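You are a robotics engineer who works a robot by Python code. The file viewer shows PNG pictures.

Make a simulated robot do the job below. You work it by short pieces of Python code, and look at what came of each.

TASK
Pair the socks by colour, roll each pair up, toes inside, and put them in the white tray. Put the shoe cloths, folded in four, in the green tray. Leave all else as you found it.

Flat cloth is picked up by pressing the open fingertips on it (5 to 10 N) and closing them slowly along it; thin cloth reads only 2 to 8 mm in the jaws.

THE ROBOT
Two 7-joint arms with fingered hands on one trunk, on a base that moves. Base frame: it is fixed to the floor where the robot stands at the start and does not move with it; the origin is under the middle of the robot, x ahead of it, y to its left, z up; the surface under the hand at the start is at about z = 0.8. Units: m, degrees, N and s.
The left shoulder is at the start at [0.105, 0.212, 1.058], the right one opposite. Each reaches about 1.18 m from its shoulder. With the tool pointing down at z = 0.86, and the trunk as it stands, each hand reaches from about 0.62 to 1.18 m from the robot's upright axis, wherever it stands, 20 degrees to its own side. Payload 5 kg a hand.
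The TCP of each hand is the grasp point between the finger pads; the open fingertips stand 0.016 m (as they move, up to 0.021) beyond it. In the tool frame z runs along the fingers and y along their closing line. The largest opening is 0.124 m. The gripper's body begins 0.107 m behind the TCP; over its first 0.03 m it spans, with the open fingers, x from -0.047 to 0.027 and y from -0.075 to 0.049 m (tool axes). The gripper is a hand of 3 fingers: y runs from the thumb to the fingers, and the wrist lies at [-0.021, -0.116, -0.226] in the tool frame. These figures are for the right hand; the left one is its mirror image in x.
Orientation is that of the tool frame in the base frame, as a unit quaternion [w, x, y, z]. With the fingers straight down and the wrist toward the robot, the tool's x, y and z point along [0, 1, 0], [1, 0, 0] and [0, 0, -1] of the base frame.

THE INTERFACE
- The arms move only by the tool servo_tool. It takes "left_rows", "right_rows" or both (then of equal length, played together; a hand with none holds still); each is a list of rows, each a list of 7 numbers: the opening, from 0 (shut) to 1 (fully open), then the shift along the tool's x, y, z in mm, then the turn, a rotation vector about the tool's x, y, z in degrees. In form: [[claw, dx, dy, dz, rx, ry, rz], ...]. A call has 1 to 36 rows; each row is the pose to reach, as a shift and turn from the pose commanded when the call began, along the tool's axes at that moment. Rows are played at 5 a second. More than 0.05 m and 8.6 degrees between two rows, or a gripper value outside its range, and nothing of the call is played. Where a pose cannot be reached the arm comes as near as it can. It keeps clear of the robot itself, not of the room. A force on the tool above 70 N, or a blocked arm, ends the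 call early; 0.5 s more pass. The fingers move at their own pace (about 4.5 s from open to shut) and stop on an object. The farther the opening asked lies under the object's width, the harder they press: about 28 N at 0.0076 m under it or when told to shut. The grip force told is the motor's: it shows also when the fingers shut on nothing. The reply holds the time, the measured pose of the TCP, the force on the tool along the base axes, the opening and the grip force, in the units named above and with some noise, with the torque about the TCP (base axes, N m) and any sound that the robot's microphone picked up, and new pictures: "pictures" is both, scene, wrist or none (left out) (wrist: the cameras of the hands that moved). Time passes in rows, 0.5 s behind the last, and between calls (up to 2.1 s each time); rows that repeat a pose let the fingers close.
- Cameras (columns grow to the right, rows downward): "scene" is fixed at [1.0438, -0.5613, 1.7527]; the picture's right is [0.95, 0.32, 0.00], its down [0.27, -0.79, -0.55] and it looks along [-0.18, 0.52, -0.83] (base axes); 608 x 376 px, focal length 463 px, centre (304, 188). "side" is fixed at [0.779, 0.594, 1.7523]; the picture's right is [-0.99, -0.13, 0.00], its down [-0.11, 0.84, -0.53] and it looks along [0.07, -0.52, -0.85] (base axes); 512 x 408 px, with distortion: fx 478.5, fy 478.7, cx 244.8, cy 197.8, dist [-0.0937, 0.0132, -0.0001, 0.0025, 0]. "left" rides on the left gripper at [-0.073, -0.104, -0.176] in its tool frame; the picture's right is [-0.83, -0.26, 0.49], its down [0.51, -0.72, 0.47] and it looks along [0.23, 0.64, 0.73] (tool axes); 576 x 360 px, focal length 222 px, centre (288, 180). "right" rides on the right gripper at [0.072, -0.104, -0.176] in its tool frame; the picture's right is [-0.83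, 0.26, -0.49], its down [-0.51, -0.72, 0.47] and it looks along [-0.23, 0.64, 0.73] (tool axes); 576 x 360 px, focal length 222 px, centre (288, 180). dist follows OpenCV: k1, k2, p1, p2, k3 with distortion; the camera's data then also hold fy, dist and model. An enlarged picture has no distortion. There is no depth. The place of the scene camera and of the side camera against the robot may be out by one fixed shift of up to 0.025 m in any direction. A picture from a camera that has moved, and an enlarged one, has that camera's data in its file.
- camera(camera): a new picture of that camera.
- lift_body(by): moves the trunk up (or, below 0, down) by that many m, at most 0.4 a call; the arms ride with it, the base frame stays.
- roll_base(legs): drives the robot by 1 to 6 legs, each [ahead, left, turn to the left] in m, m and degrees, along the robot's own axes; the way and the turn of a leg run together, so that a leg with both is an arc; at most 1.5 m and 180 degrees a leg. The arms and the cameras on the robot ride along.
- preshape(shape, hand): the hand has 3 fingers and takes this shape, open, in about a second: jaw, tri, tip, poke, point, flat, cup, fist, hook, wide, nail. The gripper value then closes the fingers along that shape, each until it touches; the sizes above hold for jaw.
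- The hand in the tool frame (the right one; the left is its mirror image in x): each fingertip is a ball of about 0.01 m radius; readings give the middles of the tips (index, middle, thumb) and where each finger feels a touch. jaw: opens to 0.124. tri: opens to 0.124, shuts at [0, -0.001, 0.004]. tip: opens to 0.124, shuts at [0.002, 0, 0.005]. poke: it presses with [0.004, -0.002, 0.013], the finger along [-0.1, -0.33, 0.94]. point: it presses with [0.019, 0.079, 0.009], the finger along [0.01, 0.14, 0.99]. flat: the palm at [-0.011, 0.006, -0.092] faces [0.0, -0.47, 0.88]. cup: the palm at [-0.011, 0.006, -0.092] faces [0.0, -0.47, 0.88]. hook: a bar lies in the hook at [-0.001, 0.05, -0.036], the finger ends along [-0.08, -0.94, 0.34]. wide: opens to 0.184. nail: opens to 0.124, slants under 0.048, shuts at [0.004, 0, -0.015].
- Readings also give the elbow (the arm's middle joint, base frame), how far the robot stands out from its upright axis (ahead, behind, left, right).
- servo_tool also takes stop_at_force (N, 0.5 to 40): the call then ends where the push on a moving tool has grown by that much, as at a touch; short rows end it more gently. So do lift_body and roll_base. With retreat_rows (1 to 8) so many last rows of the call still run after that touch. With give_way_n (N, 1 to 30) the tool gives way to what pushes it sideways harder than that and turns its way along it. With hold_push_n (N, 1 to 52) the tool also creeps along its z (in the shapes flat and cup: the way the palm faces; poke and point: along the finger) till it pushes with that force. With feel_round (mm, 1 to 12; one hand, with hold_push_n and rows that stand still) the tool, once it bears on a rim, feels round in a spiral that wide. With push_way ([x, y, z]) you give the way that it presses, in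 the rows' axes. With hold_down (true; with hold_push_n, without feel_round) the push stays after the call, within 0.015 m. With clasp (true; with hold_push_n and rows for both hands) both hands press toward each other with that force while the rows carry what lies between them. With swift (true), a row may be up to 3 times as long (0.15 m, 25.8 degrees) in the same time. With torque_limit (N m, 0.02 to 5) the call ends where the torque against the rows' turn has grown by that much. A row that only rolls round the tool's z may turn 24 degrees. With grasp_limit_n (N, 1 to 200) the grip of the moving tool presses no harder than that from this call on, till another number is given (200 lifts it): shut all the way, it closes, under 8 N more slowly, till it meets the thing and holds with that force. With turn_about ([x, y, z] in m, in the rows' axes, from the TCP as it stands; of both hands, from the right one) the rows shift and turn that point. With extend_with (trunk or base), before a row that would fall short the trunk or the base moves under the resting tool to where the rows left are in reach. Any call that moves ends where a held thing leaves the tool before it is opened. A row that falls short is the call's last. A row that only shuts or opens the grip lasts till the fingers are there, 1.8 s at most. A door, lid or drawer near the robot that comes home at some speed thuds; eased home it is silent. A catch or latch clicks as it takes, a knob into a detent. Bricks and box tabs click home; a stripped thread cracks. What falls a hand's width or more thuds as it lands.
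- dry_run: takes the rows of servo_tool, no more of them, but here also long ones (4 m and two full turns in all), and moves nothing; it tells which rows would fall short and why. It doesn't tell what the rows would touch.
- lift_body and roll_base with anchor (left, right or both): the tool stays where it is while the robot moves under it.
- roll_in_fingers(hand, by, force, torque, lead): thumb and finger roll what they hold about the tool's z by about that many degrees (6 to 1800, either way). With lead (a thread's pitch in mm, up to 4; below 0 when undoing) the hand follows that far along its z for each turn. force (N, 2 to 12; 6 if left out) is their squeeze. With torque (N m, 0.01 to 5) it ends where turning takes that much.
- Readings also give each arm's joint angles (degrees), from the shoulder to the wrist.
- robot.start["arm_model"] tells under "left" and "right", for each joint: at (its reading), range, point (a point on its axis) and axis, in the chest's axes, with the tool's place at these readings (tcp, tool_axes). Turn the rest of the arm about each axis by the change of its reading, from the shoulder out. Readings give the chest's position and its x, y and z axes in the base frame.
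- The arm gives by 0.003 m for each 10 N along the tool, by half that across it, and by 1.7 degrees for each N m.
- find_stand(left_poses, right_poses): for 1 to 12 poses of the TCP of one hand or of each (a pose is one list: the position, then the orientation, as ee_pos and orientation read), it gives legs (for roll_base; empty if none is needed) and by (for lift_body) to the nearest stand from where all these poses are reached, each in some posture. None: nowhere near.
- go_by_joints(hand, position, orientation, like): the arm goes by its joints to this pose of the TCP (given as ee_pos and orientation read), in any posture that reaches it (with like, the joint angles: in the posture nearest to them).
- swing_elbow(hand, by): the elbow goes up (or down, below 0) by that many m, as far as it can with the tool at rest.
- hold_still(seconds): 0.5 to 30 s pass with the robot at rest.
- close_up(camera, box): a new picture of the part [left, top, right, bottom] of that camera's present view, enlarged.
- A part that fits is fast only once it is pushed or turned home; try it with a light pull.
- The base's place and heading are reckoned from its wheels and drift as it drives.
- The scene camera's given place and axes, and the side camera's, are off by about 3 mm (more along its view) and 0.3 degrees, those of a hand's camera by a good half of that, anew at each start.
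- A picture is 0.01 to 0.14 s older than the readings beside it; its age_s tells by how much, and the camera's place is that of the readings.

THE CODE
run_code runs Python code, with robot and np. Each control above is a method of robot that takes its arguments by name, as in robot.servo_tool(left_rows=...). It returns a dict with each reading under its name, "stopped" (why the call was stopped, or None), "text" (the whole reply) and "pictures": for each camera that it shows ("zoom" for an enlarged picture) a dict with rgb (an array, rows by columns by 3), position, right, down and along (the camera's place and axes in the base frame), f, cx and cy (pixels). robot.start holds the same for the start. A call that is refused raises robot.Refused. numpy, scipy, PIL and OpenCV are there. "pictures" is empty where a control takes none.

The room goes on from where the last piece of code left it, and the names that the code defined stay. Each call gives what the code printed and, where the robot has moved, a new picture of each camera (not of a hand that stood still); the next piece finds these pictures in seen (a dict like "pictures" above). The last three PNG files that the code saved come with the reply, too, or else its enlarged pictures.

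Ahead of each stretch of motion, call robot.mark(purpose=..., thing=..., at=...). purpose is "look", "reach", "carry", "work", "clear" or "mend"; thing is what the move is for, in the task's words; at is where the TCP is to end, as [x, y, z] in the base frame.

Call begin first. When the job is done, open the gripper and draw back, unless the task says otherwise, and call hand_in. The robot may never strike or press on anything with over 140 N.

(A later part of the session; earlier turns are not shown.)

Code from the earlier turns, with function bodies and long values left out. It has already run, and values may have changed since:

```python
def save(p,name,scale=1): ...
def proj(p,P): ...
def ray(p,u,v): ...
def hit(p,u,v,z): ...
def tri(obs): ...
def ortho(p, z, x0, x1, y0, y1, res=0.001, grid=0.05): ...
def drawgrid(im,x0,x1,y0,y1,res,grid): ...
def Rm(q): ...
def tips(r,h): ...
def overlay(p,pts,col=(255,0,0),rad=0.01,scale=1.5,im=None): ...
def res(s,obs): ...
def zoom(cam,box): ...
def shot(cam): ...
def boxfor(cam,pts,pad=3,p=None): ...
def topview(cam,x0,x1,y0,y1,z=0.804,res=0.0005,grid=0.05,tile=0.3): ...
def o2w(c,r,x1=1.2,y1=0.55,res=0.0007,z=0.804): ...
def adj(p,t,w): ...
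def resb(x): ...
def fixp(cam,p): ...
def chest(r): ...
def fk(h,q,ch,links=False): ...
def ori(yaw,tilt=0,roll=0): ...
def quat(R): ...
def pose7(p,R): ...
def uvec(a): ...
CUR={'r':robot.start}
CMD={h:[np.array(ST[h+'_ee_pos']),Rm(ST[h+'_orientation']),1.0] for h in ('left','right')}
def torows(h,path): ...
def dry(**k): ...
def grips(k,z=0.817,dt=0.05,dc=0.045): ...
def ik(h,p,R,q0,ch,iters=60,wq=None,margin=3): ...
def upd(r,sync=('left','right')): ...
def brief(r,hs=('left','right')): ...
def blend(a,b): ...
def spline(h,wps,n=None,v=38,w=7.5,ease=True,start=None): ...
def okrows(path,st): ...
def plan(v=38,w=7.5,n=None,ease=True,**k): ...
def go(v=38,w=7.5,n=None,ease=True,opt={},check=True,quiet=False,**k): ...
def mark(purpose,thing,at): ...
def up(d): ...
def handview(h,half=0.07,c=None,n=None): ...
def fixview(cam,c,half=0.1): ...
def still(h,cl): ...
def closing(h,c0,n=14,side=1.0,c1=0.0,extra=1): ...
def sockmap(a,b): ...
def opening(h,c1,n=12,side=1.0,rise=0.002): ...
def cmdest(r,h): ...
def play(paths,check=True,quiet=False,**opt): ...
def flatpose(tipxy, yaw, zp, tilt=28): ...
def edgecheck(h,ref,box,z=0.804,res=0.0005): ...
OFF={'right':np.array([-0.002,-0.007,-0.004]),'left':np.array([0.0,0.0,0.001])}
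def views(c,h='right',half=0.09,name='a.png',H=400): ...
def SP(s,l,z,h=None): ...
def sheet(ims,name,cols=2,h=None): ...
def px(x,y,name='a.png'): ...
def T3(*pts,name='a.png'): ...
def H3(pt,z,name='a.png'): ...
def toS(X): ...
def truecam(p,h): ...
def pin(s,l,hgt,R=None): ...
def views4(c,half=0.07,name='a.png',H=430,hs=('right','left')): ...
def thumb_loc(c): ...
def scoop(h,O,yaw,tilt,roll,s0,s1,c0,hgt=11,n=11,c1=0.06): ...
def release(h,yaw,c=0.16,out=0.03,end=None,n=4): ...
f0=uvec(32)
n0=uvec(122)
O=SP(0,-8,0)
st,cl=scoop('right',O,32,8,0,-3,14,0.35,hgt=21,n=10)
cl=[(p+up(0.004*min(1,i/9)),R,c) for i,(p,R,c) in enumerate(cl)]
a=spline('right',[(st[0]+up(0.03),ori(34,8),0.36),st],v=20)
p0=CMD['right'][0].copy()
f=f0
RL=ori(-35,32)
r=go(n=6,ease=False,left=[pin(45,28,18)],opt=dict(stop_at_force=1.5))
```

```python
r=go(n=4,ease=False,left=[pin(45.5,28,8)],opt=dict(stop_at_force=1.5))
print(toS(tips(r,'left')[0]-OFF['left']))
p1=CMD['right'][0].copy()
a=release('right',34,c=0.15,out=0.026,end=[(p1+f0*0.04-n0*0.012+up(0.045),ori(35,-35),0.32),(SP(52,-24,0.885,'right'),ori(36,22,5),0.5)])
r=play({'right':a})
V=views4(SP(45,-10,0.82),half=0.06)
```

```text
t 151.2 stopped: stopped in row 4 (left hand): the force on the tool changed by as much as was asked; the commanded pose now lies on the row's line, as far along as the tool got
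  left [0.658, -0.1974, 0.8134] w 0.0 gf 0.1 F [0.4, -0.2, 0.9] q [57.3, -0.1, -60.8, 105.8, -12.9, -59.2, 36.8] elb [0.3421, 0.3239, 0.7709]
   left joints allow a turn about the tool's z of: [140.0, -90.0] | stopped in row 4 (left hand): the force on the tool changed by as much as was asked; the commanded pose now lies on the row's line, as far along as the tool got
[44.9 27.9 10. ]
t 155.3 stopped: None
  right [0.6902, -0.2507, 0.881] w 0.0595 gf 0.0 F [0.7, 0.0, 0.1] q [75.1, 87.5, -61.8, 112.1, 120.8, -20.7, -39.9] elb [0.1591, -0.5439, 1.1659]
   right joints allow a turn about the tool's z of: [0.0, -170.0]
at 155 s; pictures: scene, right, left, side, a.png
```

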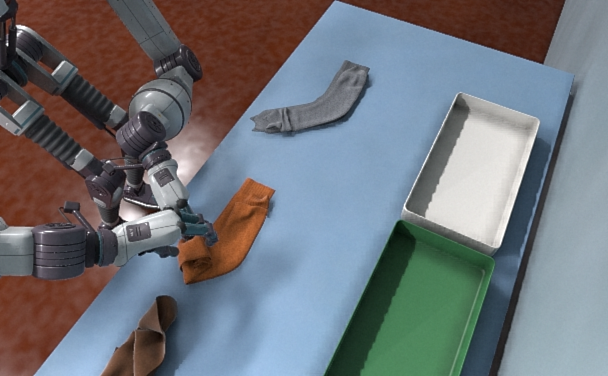

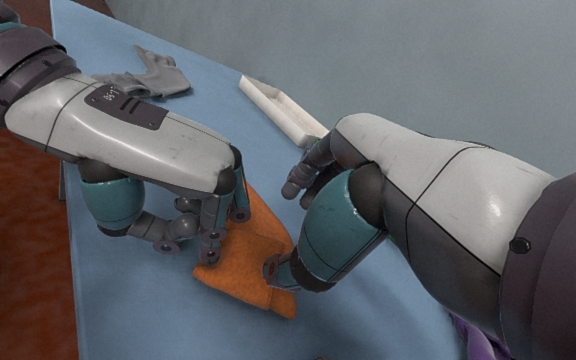

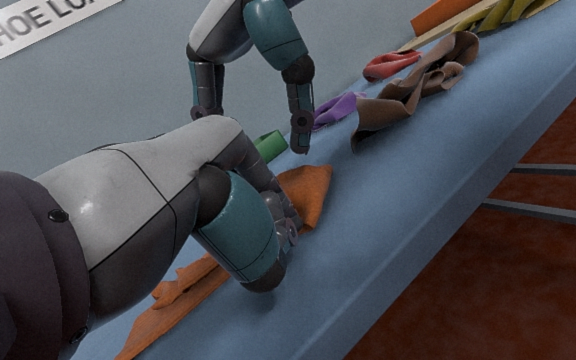

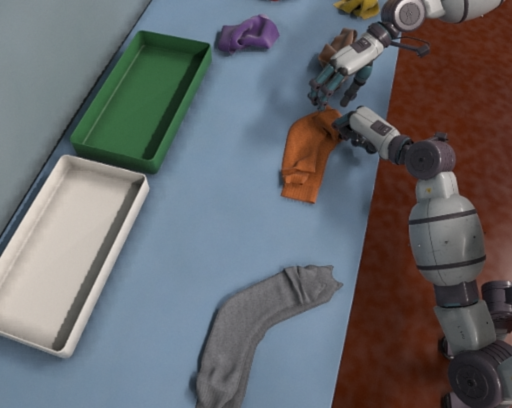

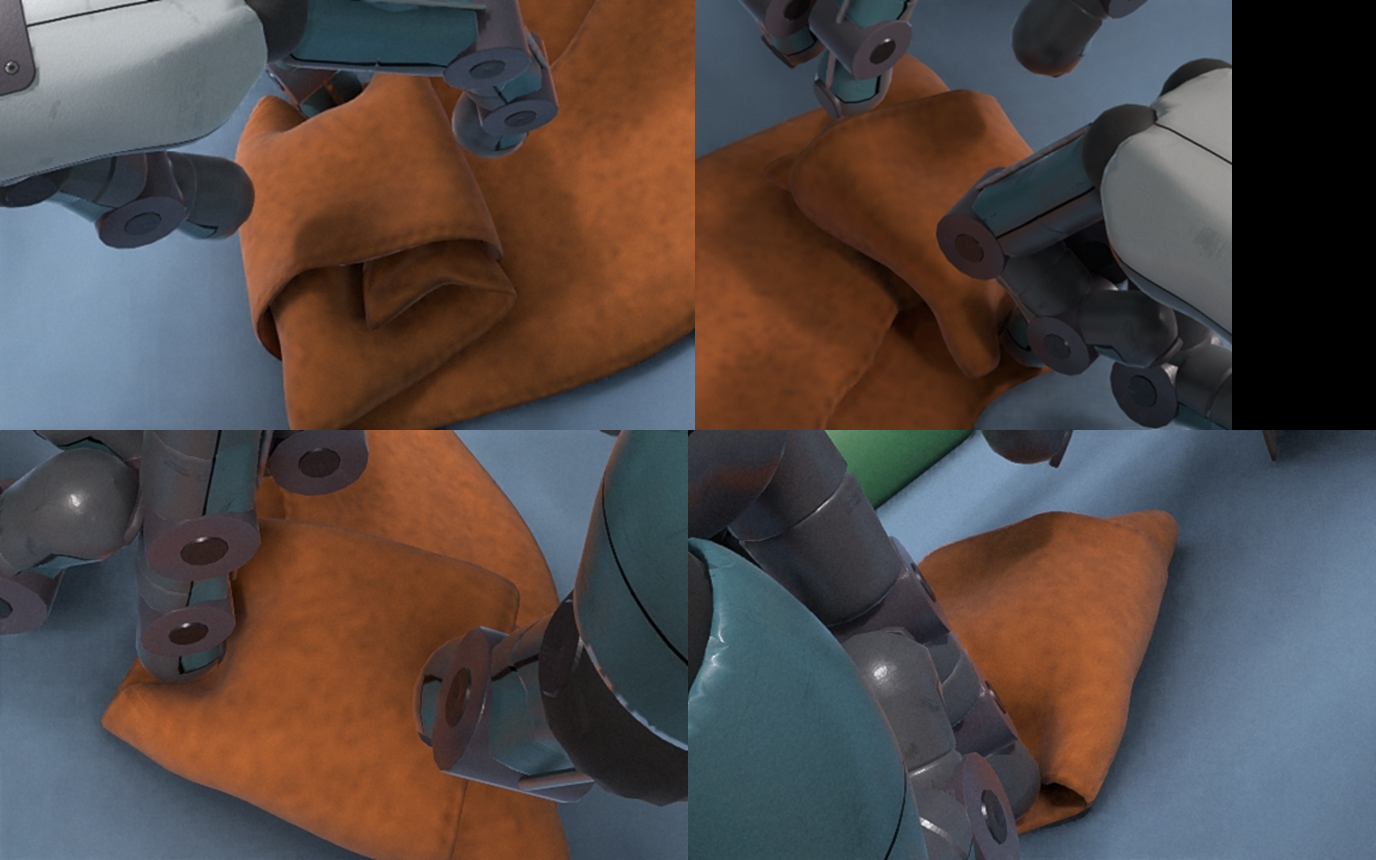

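```python
for nm,pp in {'rear inner':[(105,720),(1090,800)],'rear outer low':[(262,310),(975,92),(1060,513)],'front outer':[(497,250),(800,165),(518,590)],'upper front':[(515,293),(768,178)],'upper rear':[(905,58),(1168,515)]}.items():
    X,e=T3(*pp); print(nm,X,e,toS(X))
print(toS(H3((975,372),0.82)))
```

```text
rear inner [ 0.6354 -0.2103  0.804 ] [0.0012 0.0012] [21.9 34.3  4. ]
rear outer low [ 0.6784 -0.2685  0.8364] [0.0068 0.0012 0.0066] [ 27.5 -37.8  36.4]
front outer [ 0.7273 -0.2386  0.8328] [0.0016 0.0028 0.0035] [ 84.8 -38.4  32.8]
upper front [ 0.7331 -0.2422  0.8191] [0.0001 0.0001] [ 87.9 -44.5  19.1]
upper rear [ 0.6959 -0.2987  0.8124] [0.001 0.001] [ 26.4 -72.7  12.4]
[69.5 41.8 20. ]
at 155 s; pictures: none, as the robot has not moved
```

```python
O=SP(22,-20,0)
st,cl=scoop('right',O,34,24,5,-20,8,0.44,hgt=11)
mark('work','orange socks',cl[-1][0])
a=spline('right',[(st[0]+up(0.025)-f0*0.003,st[1],0.45),st],v=20)
r=play({'right':a+cl}); print(r['right_fingertips'])
V=views4(SP(48,-10,0.82),half=0.06)
box=(0.6,0.88,-0.34,0.04)
save(topview('side',*box,z=0.808),'b.png')
```

```text
t 159.7 stopped: None
  right [0.6784, -0.2525, 0.8162] w 0.0146 gf 28.0 F [0.2, 0.0, 3.8] q [68.3, 86.5, -63.6, 110.8, 137.1, -12.5, -60.1] elb [0.1609, -0.543, 1.1521]
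   left_mean force: [0.29, -0.31, 0.31] | right_mean force: [0.19, 0.19, 3.81] | right joints allow a turn about the tool's z of: [0.0, -170.0]
[[0.0082, 0.016, 0.0038], [-0.0166, 0.0172, 0.003], [0.0015, -0.0087, 0.0012]]
at 160 s; pictures: scene, right, side, a.png, b.png
```

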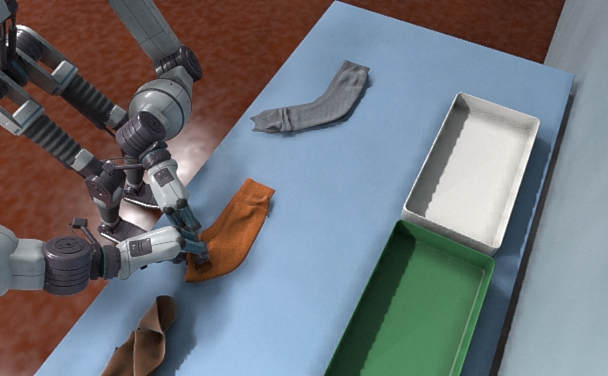

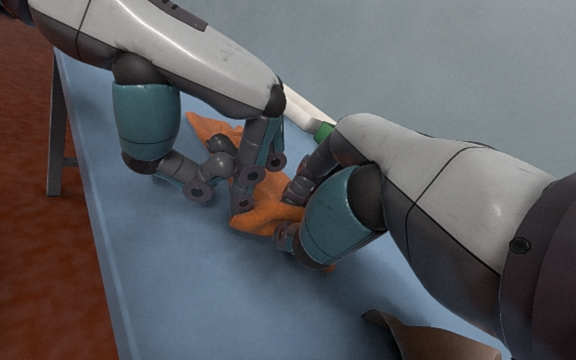

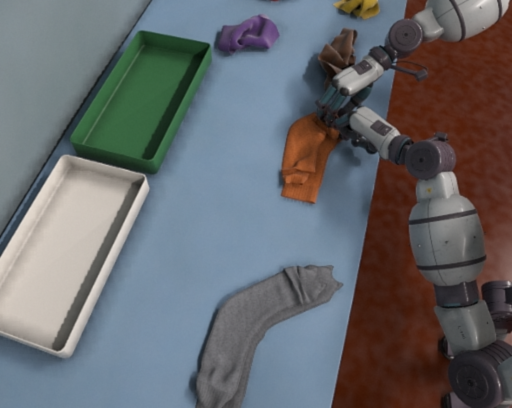

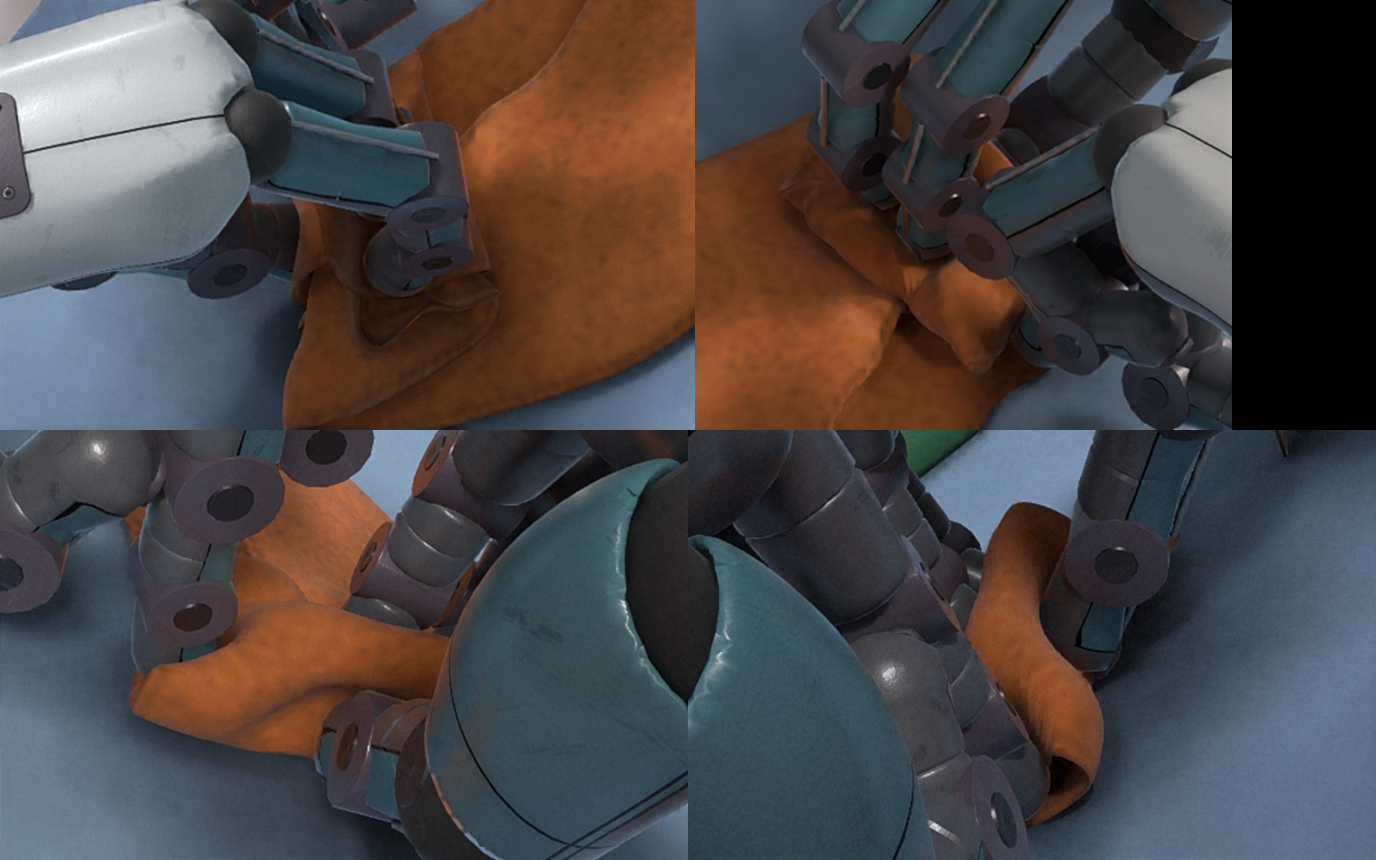

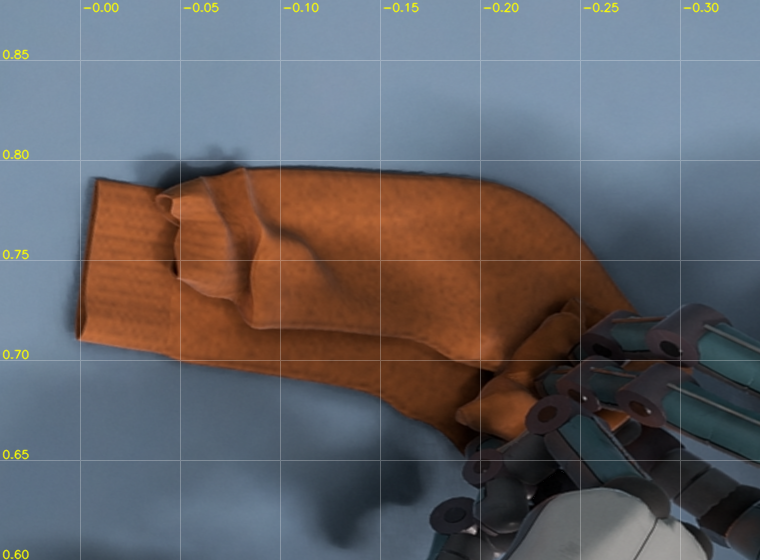

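```python
p0=CMD['right'][0].copy(); pl=CMD['left'][0].copy(); d=np.array([0.064,0.093,0])
mark('work','orange socks',p0+d+up(0.024))
a=still('right',[0,0,0])+spline('right',[(p0+d*0.05+up(0.022),ori(36,10,4),0),(p0+d*0.33+up(0.046),ori(48,-15,2),0),(p0+d*0.7+up(0.044),ori(66,-40,0),0),(p0+d+up(0.026),ori(78,-60,0),0)],v=14,w=7)
b=spline('left',[(pl+n0*0.012+up(0.028),RL,1.0),(pl+np.array([-0.075,0.06,0.06]),ori(-30,30),1.0)],n=9); b+=[b[-1]]*(len(a)-len(b))
r=play({'right':a,'left':b})
V=views4(CMD['right'][0]-uvec(70)*0.02-up(0.02),half=0.07)
```

```text
t 164.0 stopped: None
  right [0.7427, -0.1601, 0.8408] w 0.0084 gf 28.2 F [0.4, 0.2, -0.2] q [107.5, 40.3, -87.5, 91.2, 69.2, -104.7, -27.4] elb [0.489, -0.3502, 1.1041]
  left [0.5837, -0.1375, 0.8724] w 0.0 gf 0.1 F [0.4, -0.8, -0.3] q [53.4, 1.5, -61.2, 122.3, -16.9, -76.1, 36.0] elb [0.312, 0.337, 0.756]
   left joints allow a turn about the tool's z of: [150.0, -80.0] | right joints allow a turn about the tool's z of: [50.0, -90.0]
at 165 s; pictures: scene, right, left, side, a.png
```

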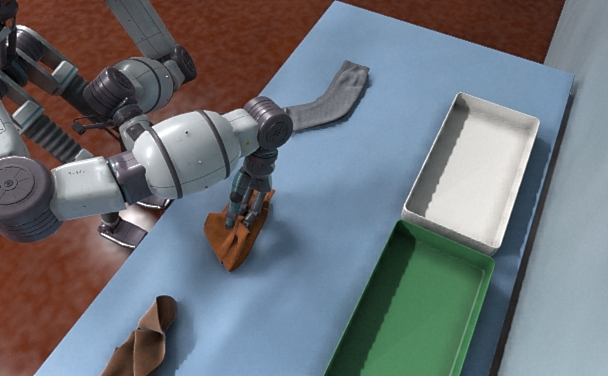

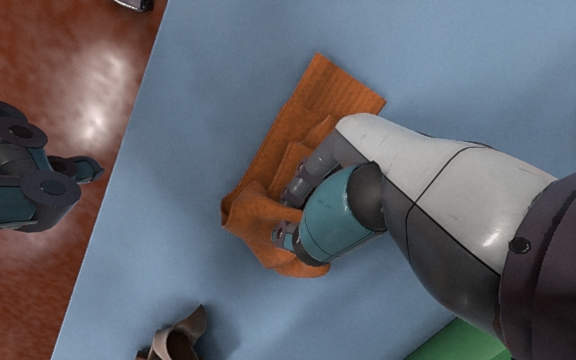

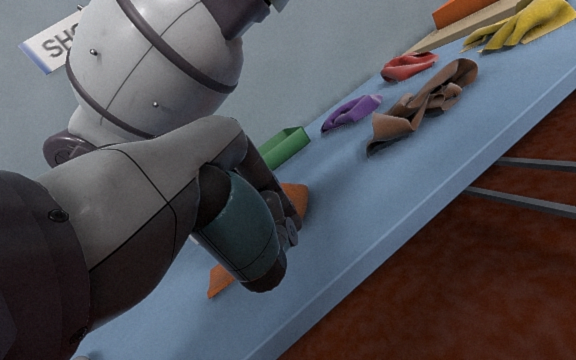

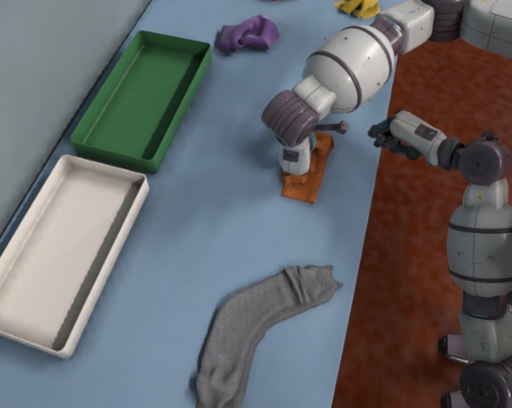

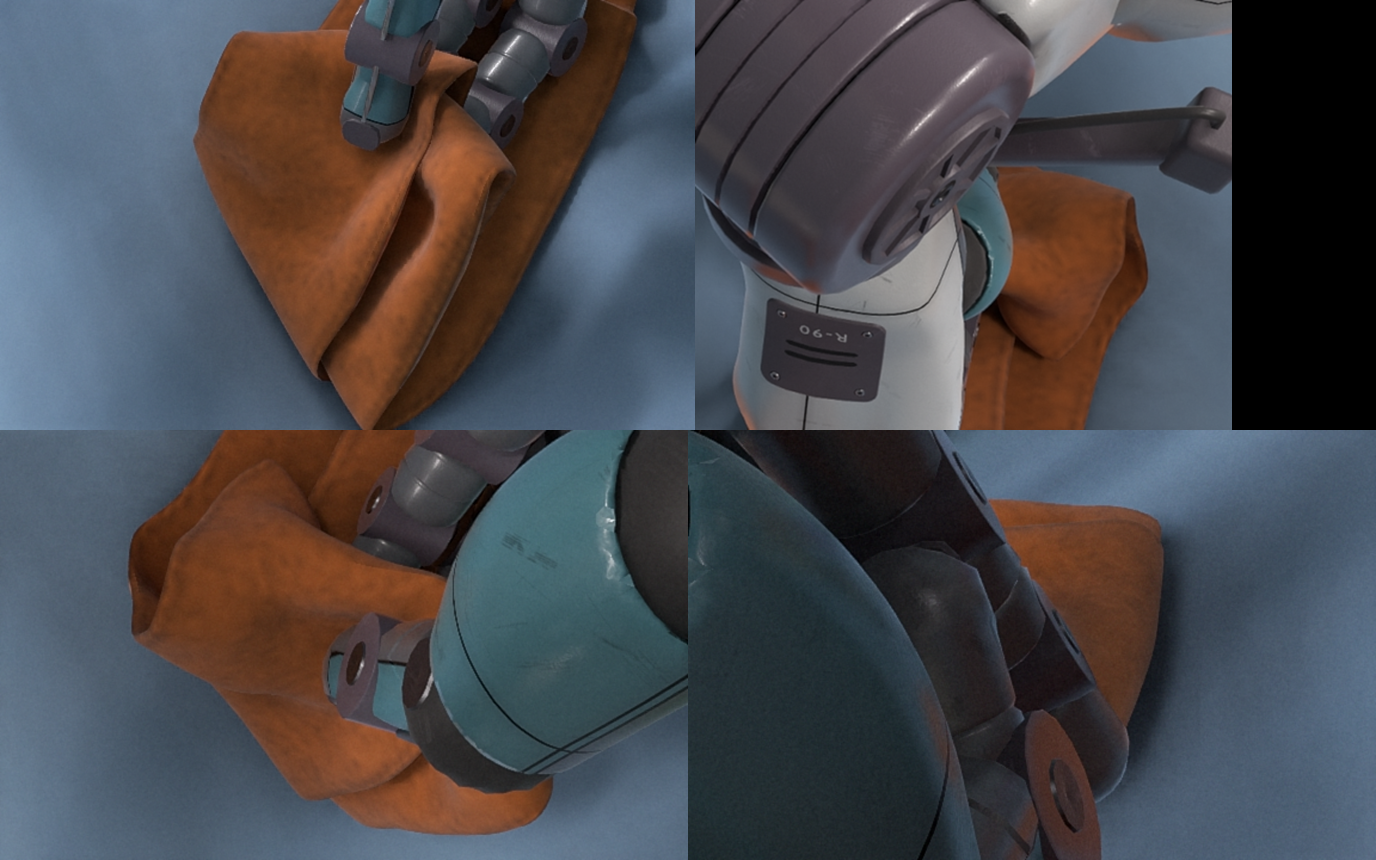

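```python
for nm,pp in {'front inner':[(1058,355),(268,462)],'rear top inner':[(1130,200),(140,635),(235,35)],'rear low inner':[(1145,275),(132,560),(197,145)]}.items():
    X,e=T3(*pp); print(nm,X,e)
print(H3((322,378),0.812),H3((368,428),0.808),CMD['right'][0]-OFF['right'])
toe=np.array([0.738,-0.2,0]); f0=uvec(83); n0=uvec(173)
print(toS(CMD['right'][0]-OFF['right']))
RL=ori(-5,32)
pp=pin(30,31,60); print(pp[0], dry(left=[pp,pin(32,30,12)]))
```

```text
front inner [ 0.7011 -0.1332  0.8113] [0.0002 0.0002]
rear top inner [ 0.6886 -0.1528  0.8694] [0.0012 0.0028 0.0033]
rear low inner [ 0.6755 -0.1695  0.8157] [0.0026 0.0028 0.0004]
[ 0.7492 -0.2318  0.812 ] [ 0.769  -0.2415  0.808 ] [ 0.7447 -0.1531  0.8448]
[47.4 -0.9 44.8]
[ 0.70751296 -0.16123175  0.86333235] every row is in reach
left fingertips at the last pose, as now bent (base frame): [[0.711, -0.163, 0.813], [0.676, -0.143, 0.862], [0.678, -0.165, 0.856]]
at 167 s; pictures: scene, side
```

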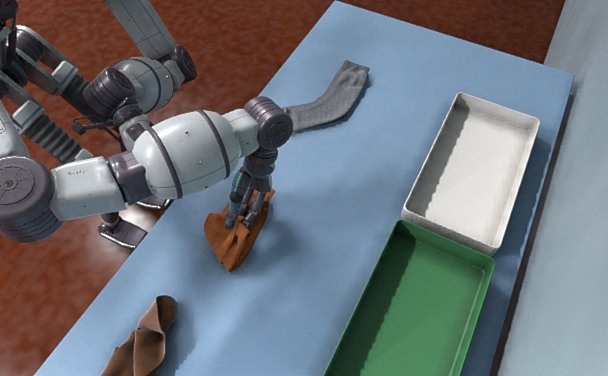

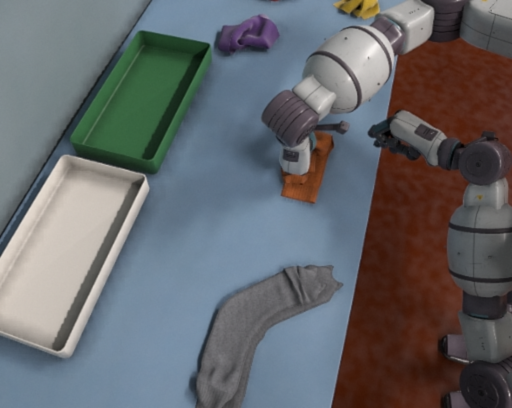

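```python
mark('work','orange socks',pin(46,36,30)[0])
r=go(v=24,left=[pin(36,62,92),pin(40,40,75),pin(46,36,28)],right=[(CMD['right'][0]+f0*0.008-up(0.003),CMD['right'][1],0)])
p1=CMD['right'][0].copy()
a=release('right',80,c=0.17,out=0.026,end=[(p1+f0*0.04-n0*0.01+up(0.05),ori(78,-35),0.35),(SP(25,-14,0.895,'right'),ori(72,20,5),0.6)])
r=play({'right':a})
V=views4(SP(30,0,0.82),half=0.07)
```

```text
NOT PLAYED: left hand would fall short: row 5, 6 (row 5: the arm would meet the other arm; short by 0.009 m and 3.0 degrees; another posture of the arm reaches the last pose; with extend_with the robot looks for a place from which the rows are in reach)
left fingertips at the last pose, as now bent (base frame): [[0.707, -0.149, 0.829], [0.672, -0.128, 0.878], [0.674, -0.151, 0.872]]
right fingertips at the last pose, as now bent (base frame): [[0.736, -0.148, 0.823], [0.759, -0.152, 0.825], [0.74, -0.159, 0.845]]
Traceback (most recent call last):
  File "code63", line 2, in <module>
    r=go(v=24,left=[pin(36,62,92),pin(40,40,75),pin(46,36,28)],right=[(CMD['right'][0]+f0*0.008-up(0.003),CMD['right'][1],0)])
  File "code17", line 48, in go
    def go(v=38,w=7.5,n=None,ease=True,opt={},check=True,quiet=False,**k): return play(plan(v=v,w=w,n=n,ease=ease,**k),check=check,quiet=quiet,**opt)
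                                                                                  ~~~~^^^^^^^^^^^^^^^^^^^^^^^^^^^^^^^^^^^^^^^^^^^^^^^^^^^^^^^^^^^^^^^
  File "code24", line 10, in play
    print('NOT PLAYED:',t); raise RuntimeError('short')
                            ^^^^^^^^^^^^^^^^^^^^^^^^^^^
RuntimeError: short
at 167 s; pictures: scene, side
```

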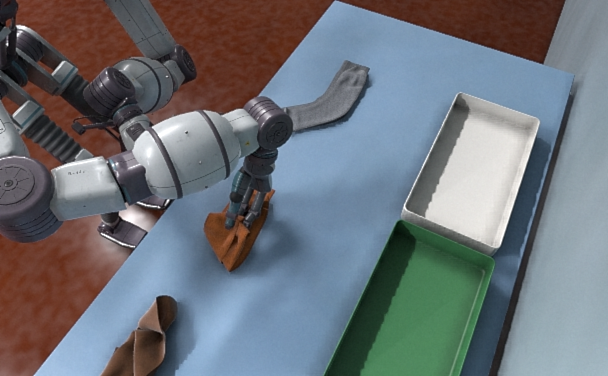

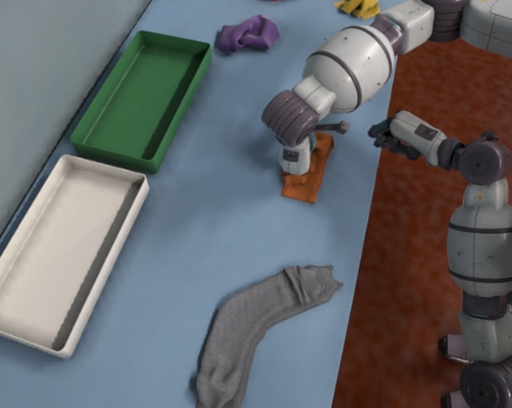

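```python
r=go(v=24,left=[pin(26,70,74),pin(30,40,64),pin(40,34,28)],right=[(CMD['right'][0]+f0*0.008-up(0.003),CMD['right'][1],0)])
p1=CMD['right'][0].copy()
a=release('right',80,c=0.17,out=0.026,end=[(p1+f0*0.04-n0*0.012+up(0.05),ori(78,-35),0.35),(SP(25,-18,0.895,'right'),ori(72,20,5),0.6)])
r=play({'right':a})
V=views4(SP(30,0,0.82),half=0.07)
```

```text
t 172.2 stopped: None
  left [0.7052, -0.1507, 0.8319] w 0.0 gf 0.1 F [-0.1, -0.7, 0.7] q [74.9, -0.4, -76.2, 100.7, -22.6, -90.0, 71.5] elb [0.45, 0.318, 0.8527]
  right [0.743, -0.1522, 0.8376] w 0.0077 gf 28.1 F [0.5, 0.0, -1.1] q [107.4, 39.6, -87.5, 91.1, 69.1, -104.6, -27.0] elb [0.4921, -0.345, 1.1022]
   left joints allow a turn about the tool's z of: [90.0, -70.0] | right joints allow a turn about the tool's z of: [120.0, -90.0]
t 176.5 stopped: None
  right [0.7577, -0.1851, 0.8911] w 0.0716 gf 0.0 F [0.2, 0.1, 0.6] q [84.1, 64.5, -55.4, 88.5, 127.4, -63.1, -65.1] elb [0.3099, -0.4861, 1.0678]
   right joints allow a turn about the tool's z of: [210.0, -120.0]
at 177 s; pictures: scene, right, left, side, a.png
```

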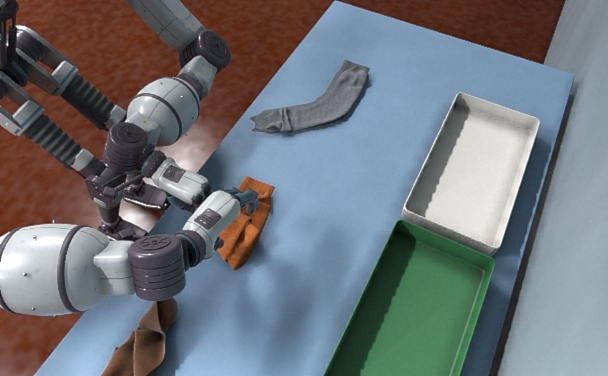

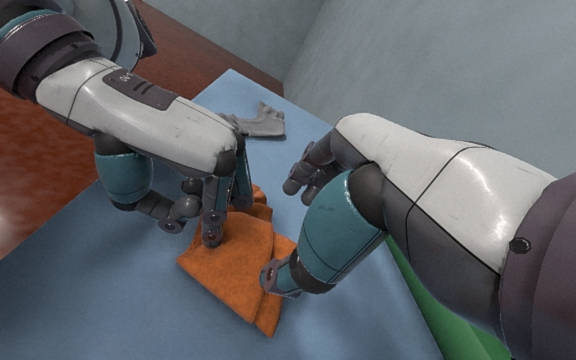

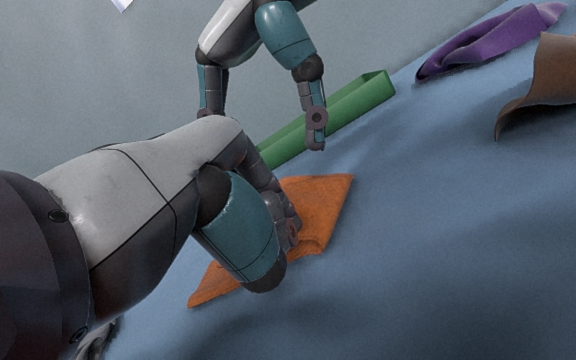

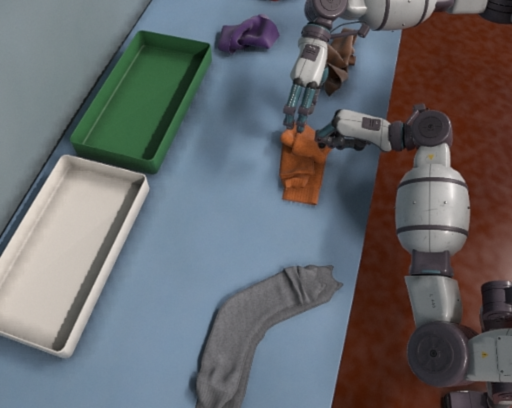

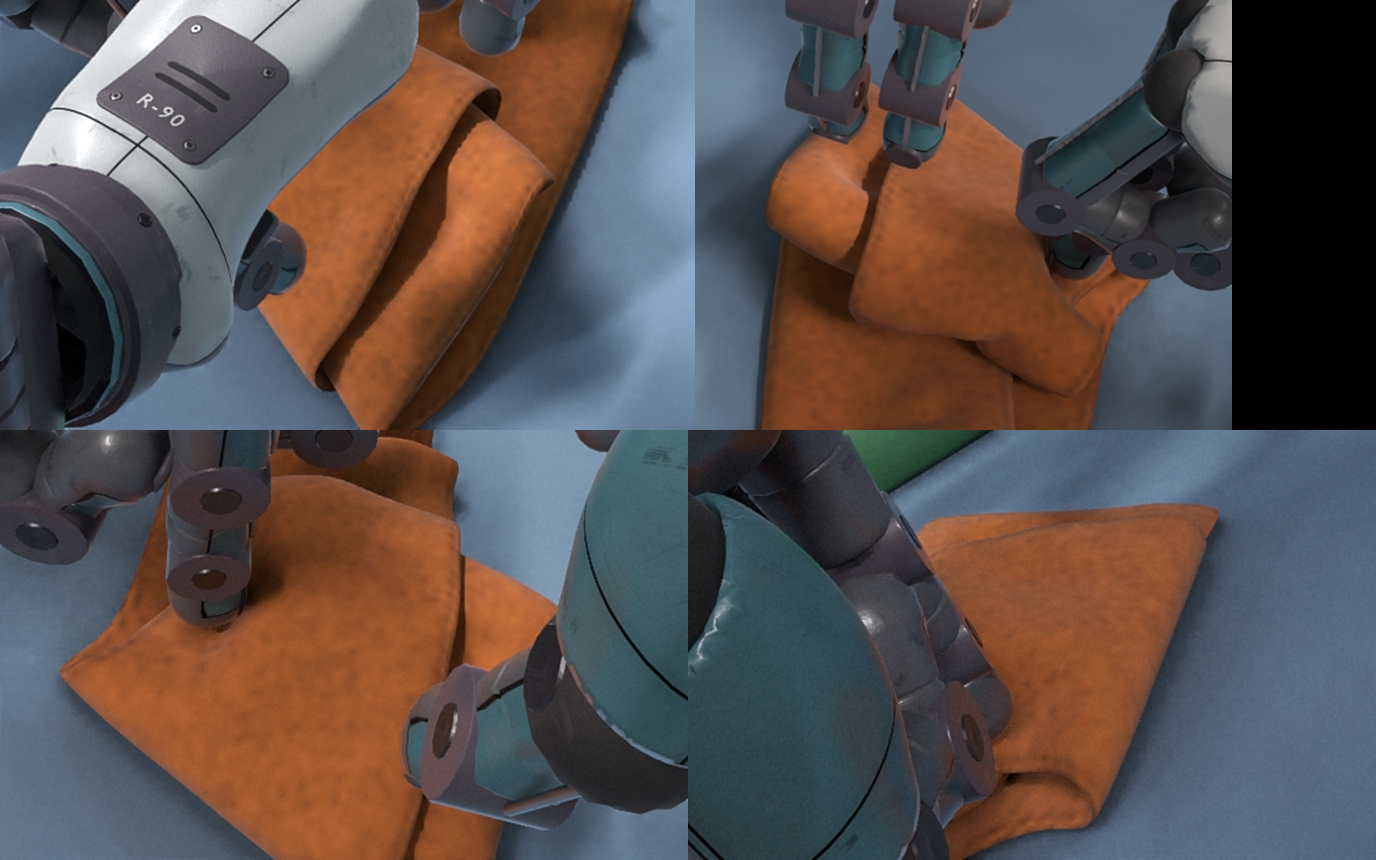

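```python
for nm,pp in {'rear inner':[(63,672),(1090,822),(1148,282)],'rear outer':[(322,385),(1203,528)],'front outer':[(500,100),(852,315),(460,522)],'upper front':[(552,180),(770,215)]}.items():
    X,e=T3(*pp); print(nm,X,e,toS(X))
print(toS(H3((1075,393),0.815)))
box=(0.62,0.86,-0.3,0.04)
save(topview('side',*box,z=0.812),'b.png')
```

```text
rear inner [ 0.6781 -0.1671  0.8037] [0.0017 0.003  0.0026] [25.4 63.5  3.7]
rear outer [ 0.7569 -0.2268  0.8157] [0.0005 0.0005] [-24.3 -22.   15.7]
front outer [ 0.7771 -0.1183  0.8325] [0.0029 0.0037 0.0045] [ 85.9 -28.9  32.5]
upper front [ 0.805  -0.1464  0.8392] [0.0001 0.0001] [ 61.4 -60.   39.2]
[88.1 48.9 15. ]
at 177 s; pictures: b.png
```

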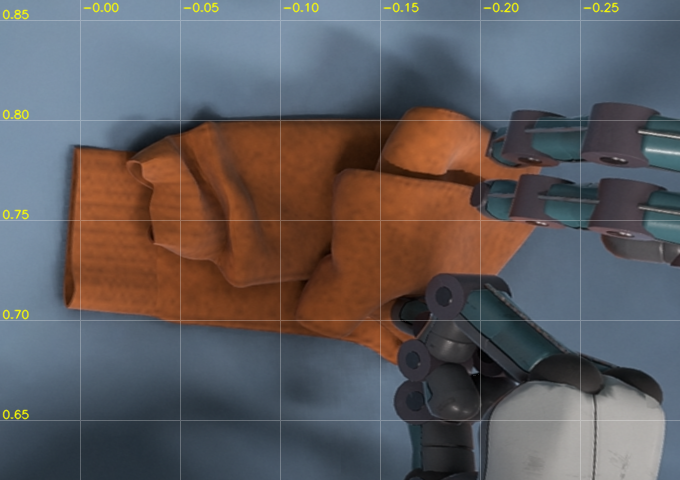

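```python
O=SP(-12,-12,0)
st,cl=scoop('right',O,74,24,4,-20,10,0.42,hgt=10.5)
mark('work','orange socks',cl[-1][0])
a=spline('right',[(st[0]+up(0.03)+uvec(74)*0.003,st[1],0.46),st],v=22)
r=play({'right':a+cl}); print(r['right_fingertips'])
V=views4(SP(20,-5,0.82),half=0.07)
```

```text
t 180.8 stopped: None
  right [0.752, -0.1998, 0.815] w 0.0093 gf 28.0 F [0.6, -0.5, 2.6] q [76.6, 62.7, -54.1, 82.9, 132.8, -62.6, -78.1] elb [0.3012, -0.4791, 1.0351]
   left_mean force: [0.51, -0.66, -0.14] | right_mean force: [0.48, -0.46, 2.43] | right joints allow a turn about the tool's z of: [50.0, -120.0]
[[0.0073, 0.0142, 0.0039], [-0.0145, 0.0137, 0.0041], [0.0002, -0.0073, 0.0009]]
at 182 s; pictures: scene, right, side, a.png
```

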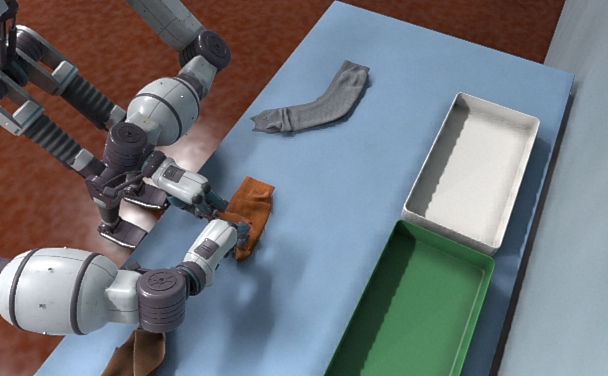

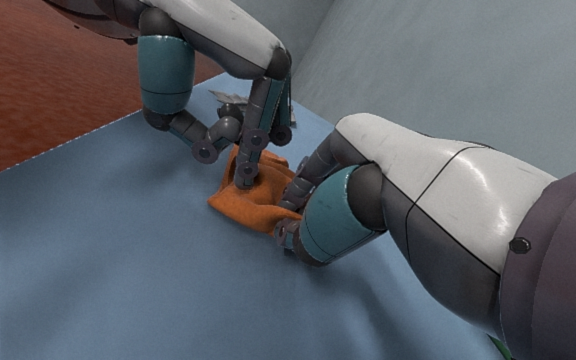

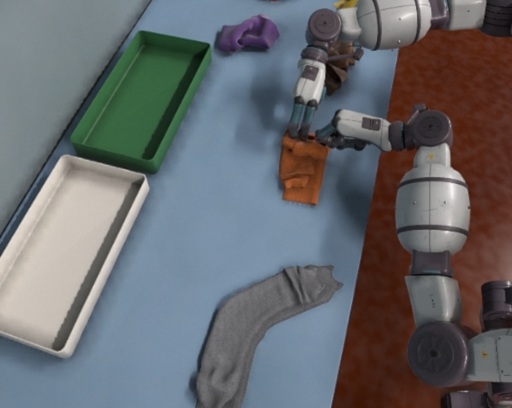

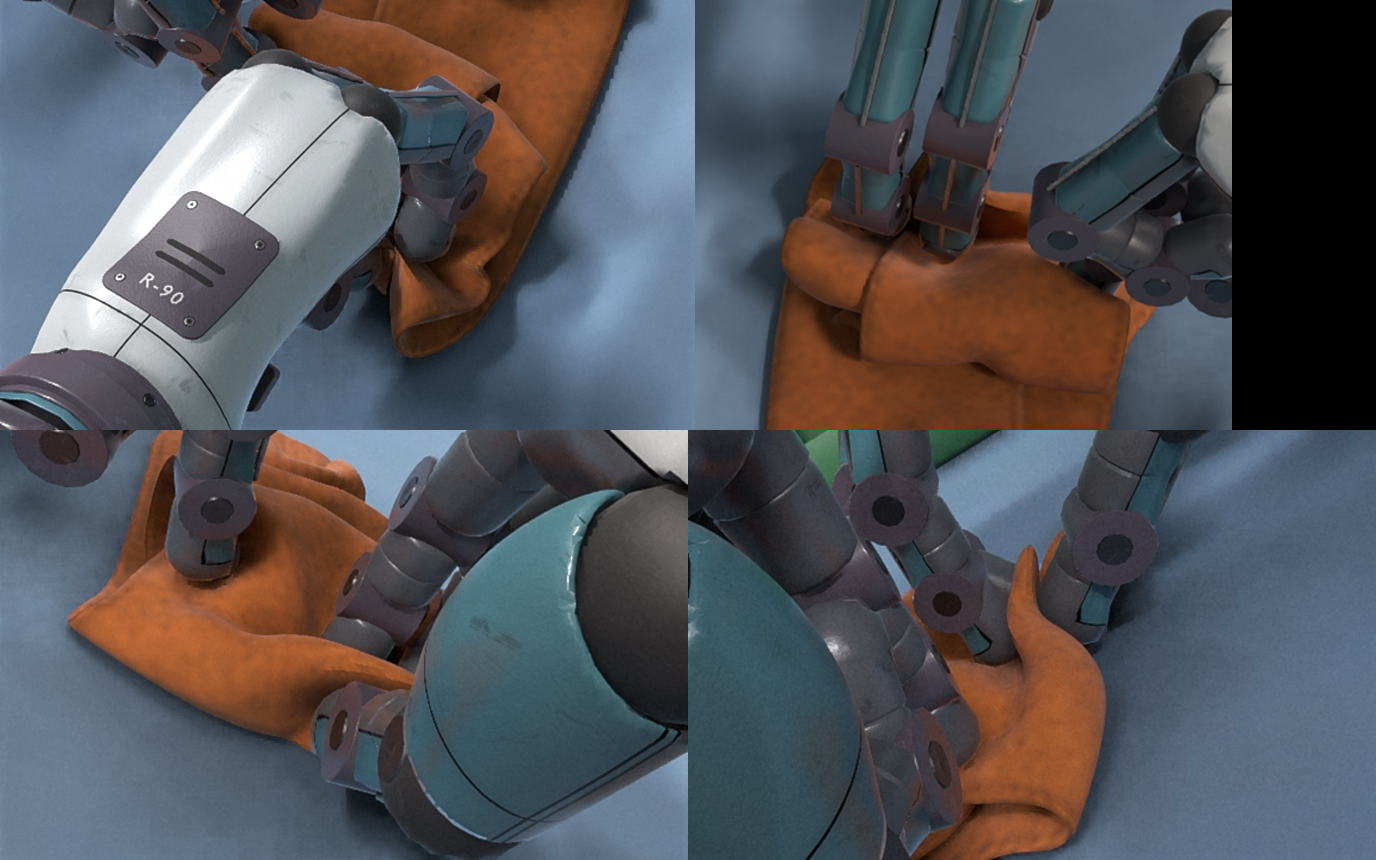

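```python
p0=CMD['right'][0].copy(); pl=CMD['left'][0].copy(); d=f0*0.128+n0*0.004
mark('work','orange socks',p0+d+up(0.032))
a=still('right',[0,0,0])+spline('right',[(p0+d*0.06+up(0.028),ori(75,10,3),0),(p0+d*0.33+up(0.062),ori(78,-12,2),0),(p0+d*0.7+up(0.062),ori(82,-38,0),0),(p0+d+up(0.036),ori(86,-58,0),0)],v=15,w=7)
b=spline('left',[(pl+n0*0.015+up(0.022),RL,1.0),(pl+np.array([-0.1,0.05,0.04]),ori(-15,30),1.0)],n=9); b+=[b[-1]]*(len(a)-len(b))
r=play({'right':a,'left':b})
V=views4(CMD['right'][0]-f0*0.025-up(0.025),half=0.07)
```

```text
t 185.8 stopped: None
  right [0.7642, -0.0716, 0.8509] w 0.0084 gf 28.2 F [0.4, 0.3, 0.0] q [109.5, 32.4, -88.6, 89.2, 70.4, -103.7, -29.7] elb [0.5261, -0.2929, 1.1098]
  left [0.6051, -0.1007, 0.8717] w 0.0 gf 0.2 F [0.6, -0.7, -0.2] q [73.2, 7.6, -77.5, 121.3, -17.7, -94.3, 64.6] elb [0.4411, 0.3841, 0.8441]
   left joints allow a turn about the tool's z of: [130.0, -70.0] | right joints allow a turn about the tool's z of: [60.0, -90.0]
at 186 s; pictures: scene, right, left, side, a.png
```

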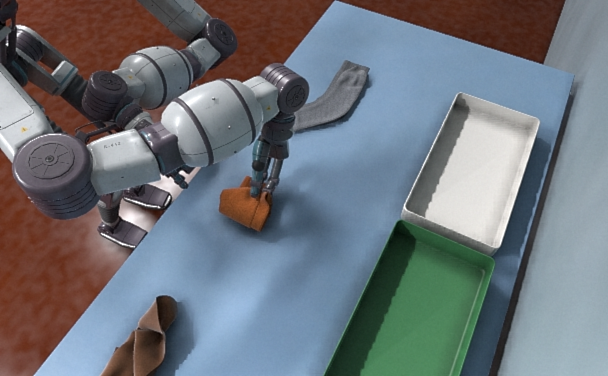

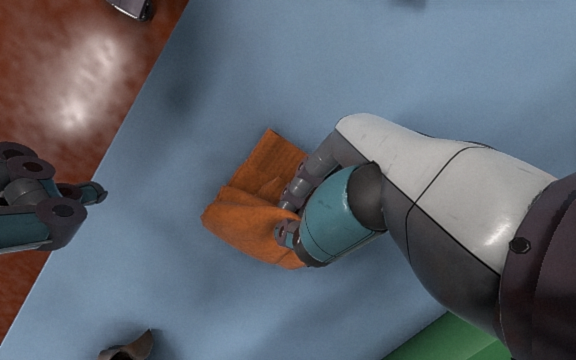

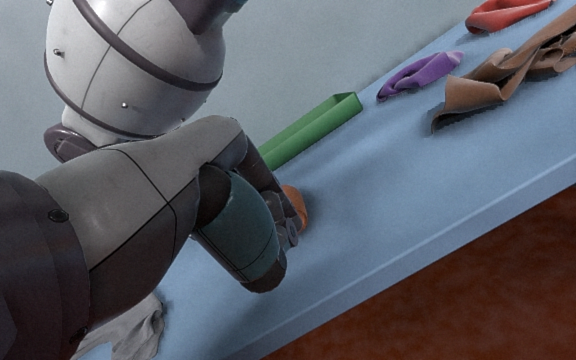

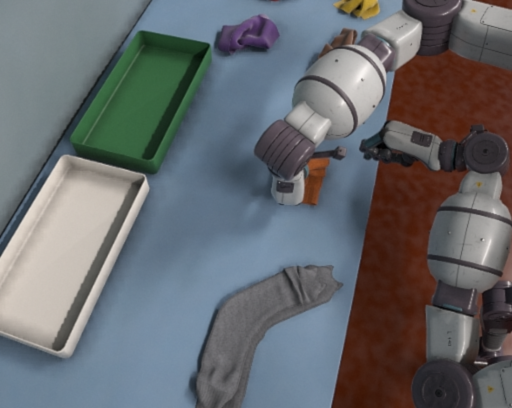

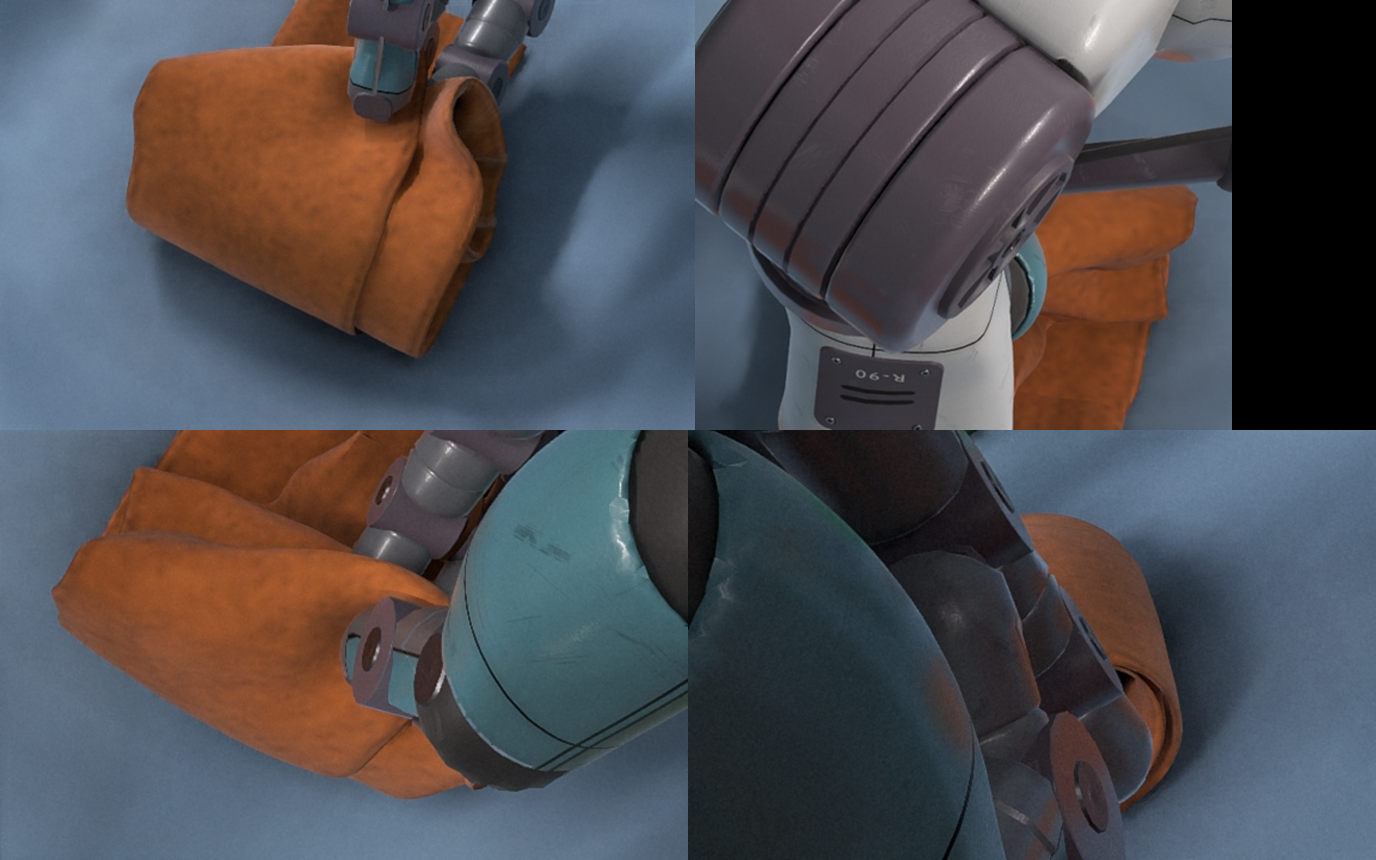

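```python
p0=CMD['right'][0].copy()
mark('work','orange socks',p0+f0*0.042-up(0.012))
r=go(v=12,right=[(p0+f0*0.02+up(0.002),ori(86,-60),0),(p0+f0*0.042+n0*0.004-up(0.012),ori(87,-62),0)])
V=views4(CMD['right'][0]-f0*0.03-up(0.018),half=0.075)
```

```text
t 187.7 stopped: None
  right [0.7657, -0.0293, 0.8391] w 0.0084 gf 28.2 F [0.4, 0.0, -0.2] q [112.1, 26.4, -94.8, 86.2, 71.7, -103.5, -26.8] elb [0.5498, -0.248, 1.1209]
   right joints allow a turn about the tool's z of: [70.0, -80.0]
at 189 s; pictures: scene, right, side, a.png
```

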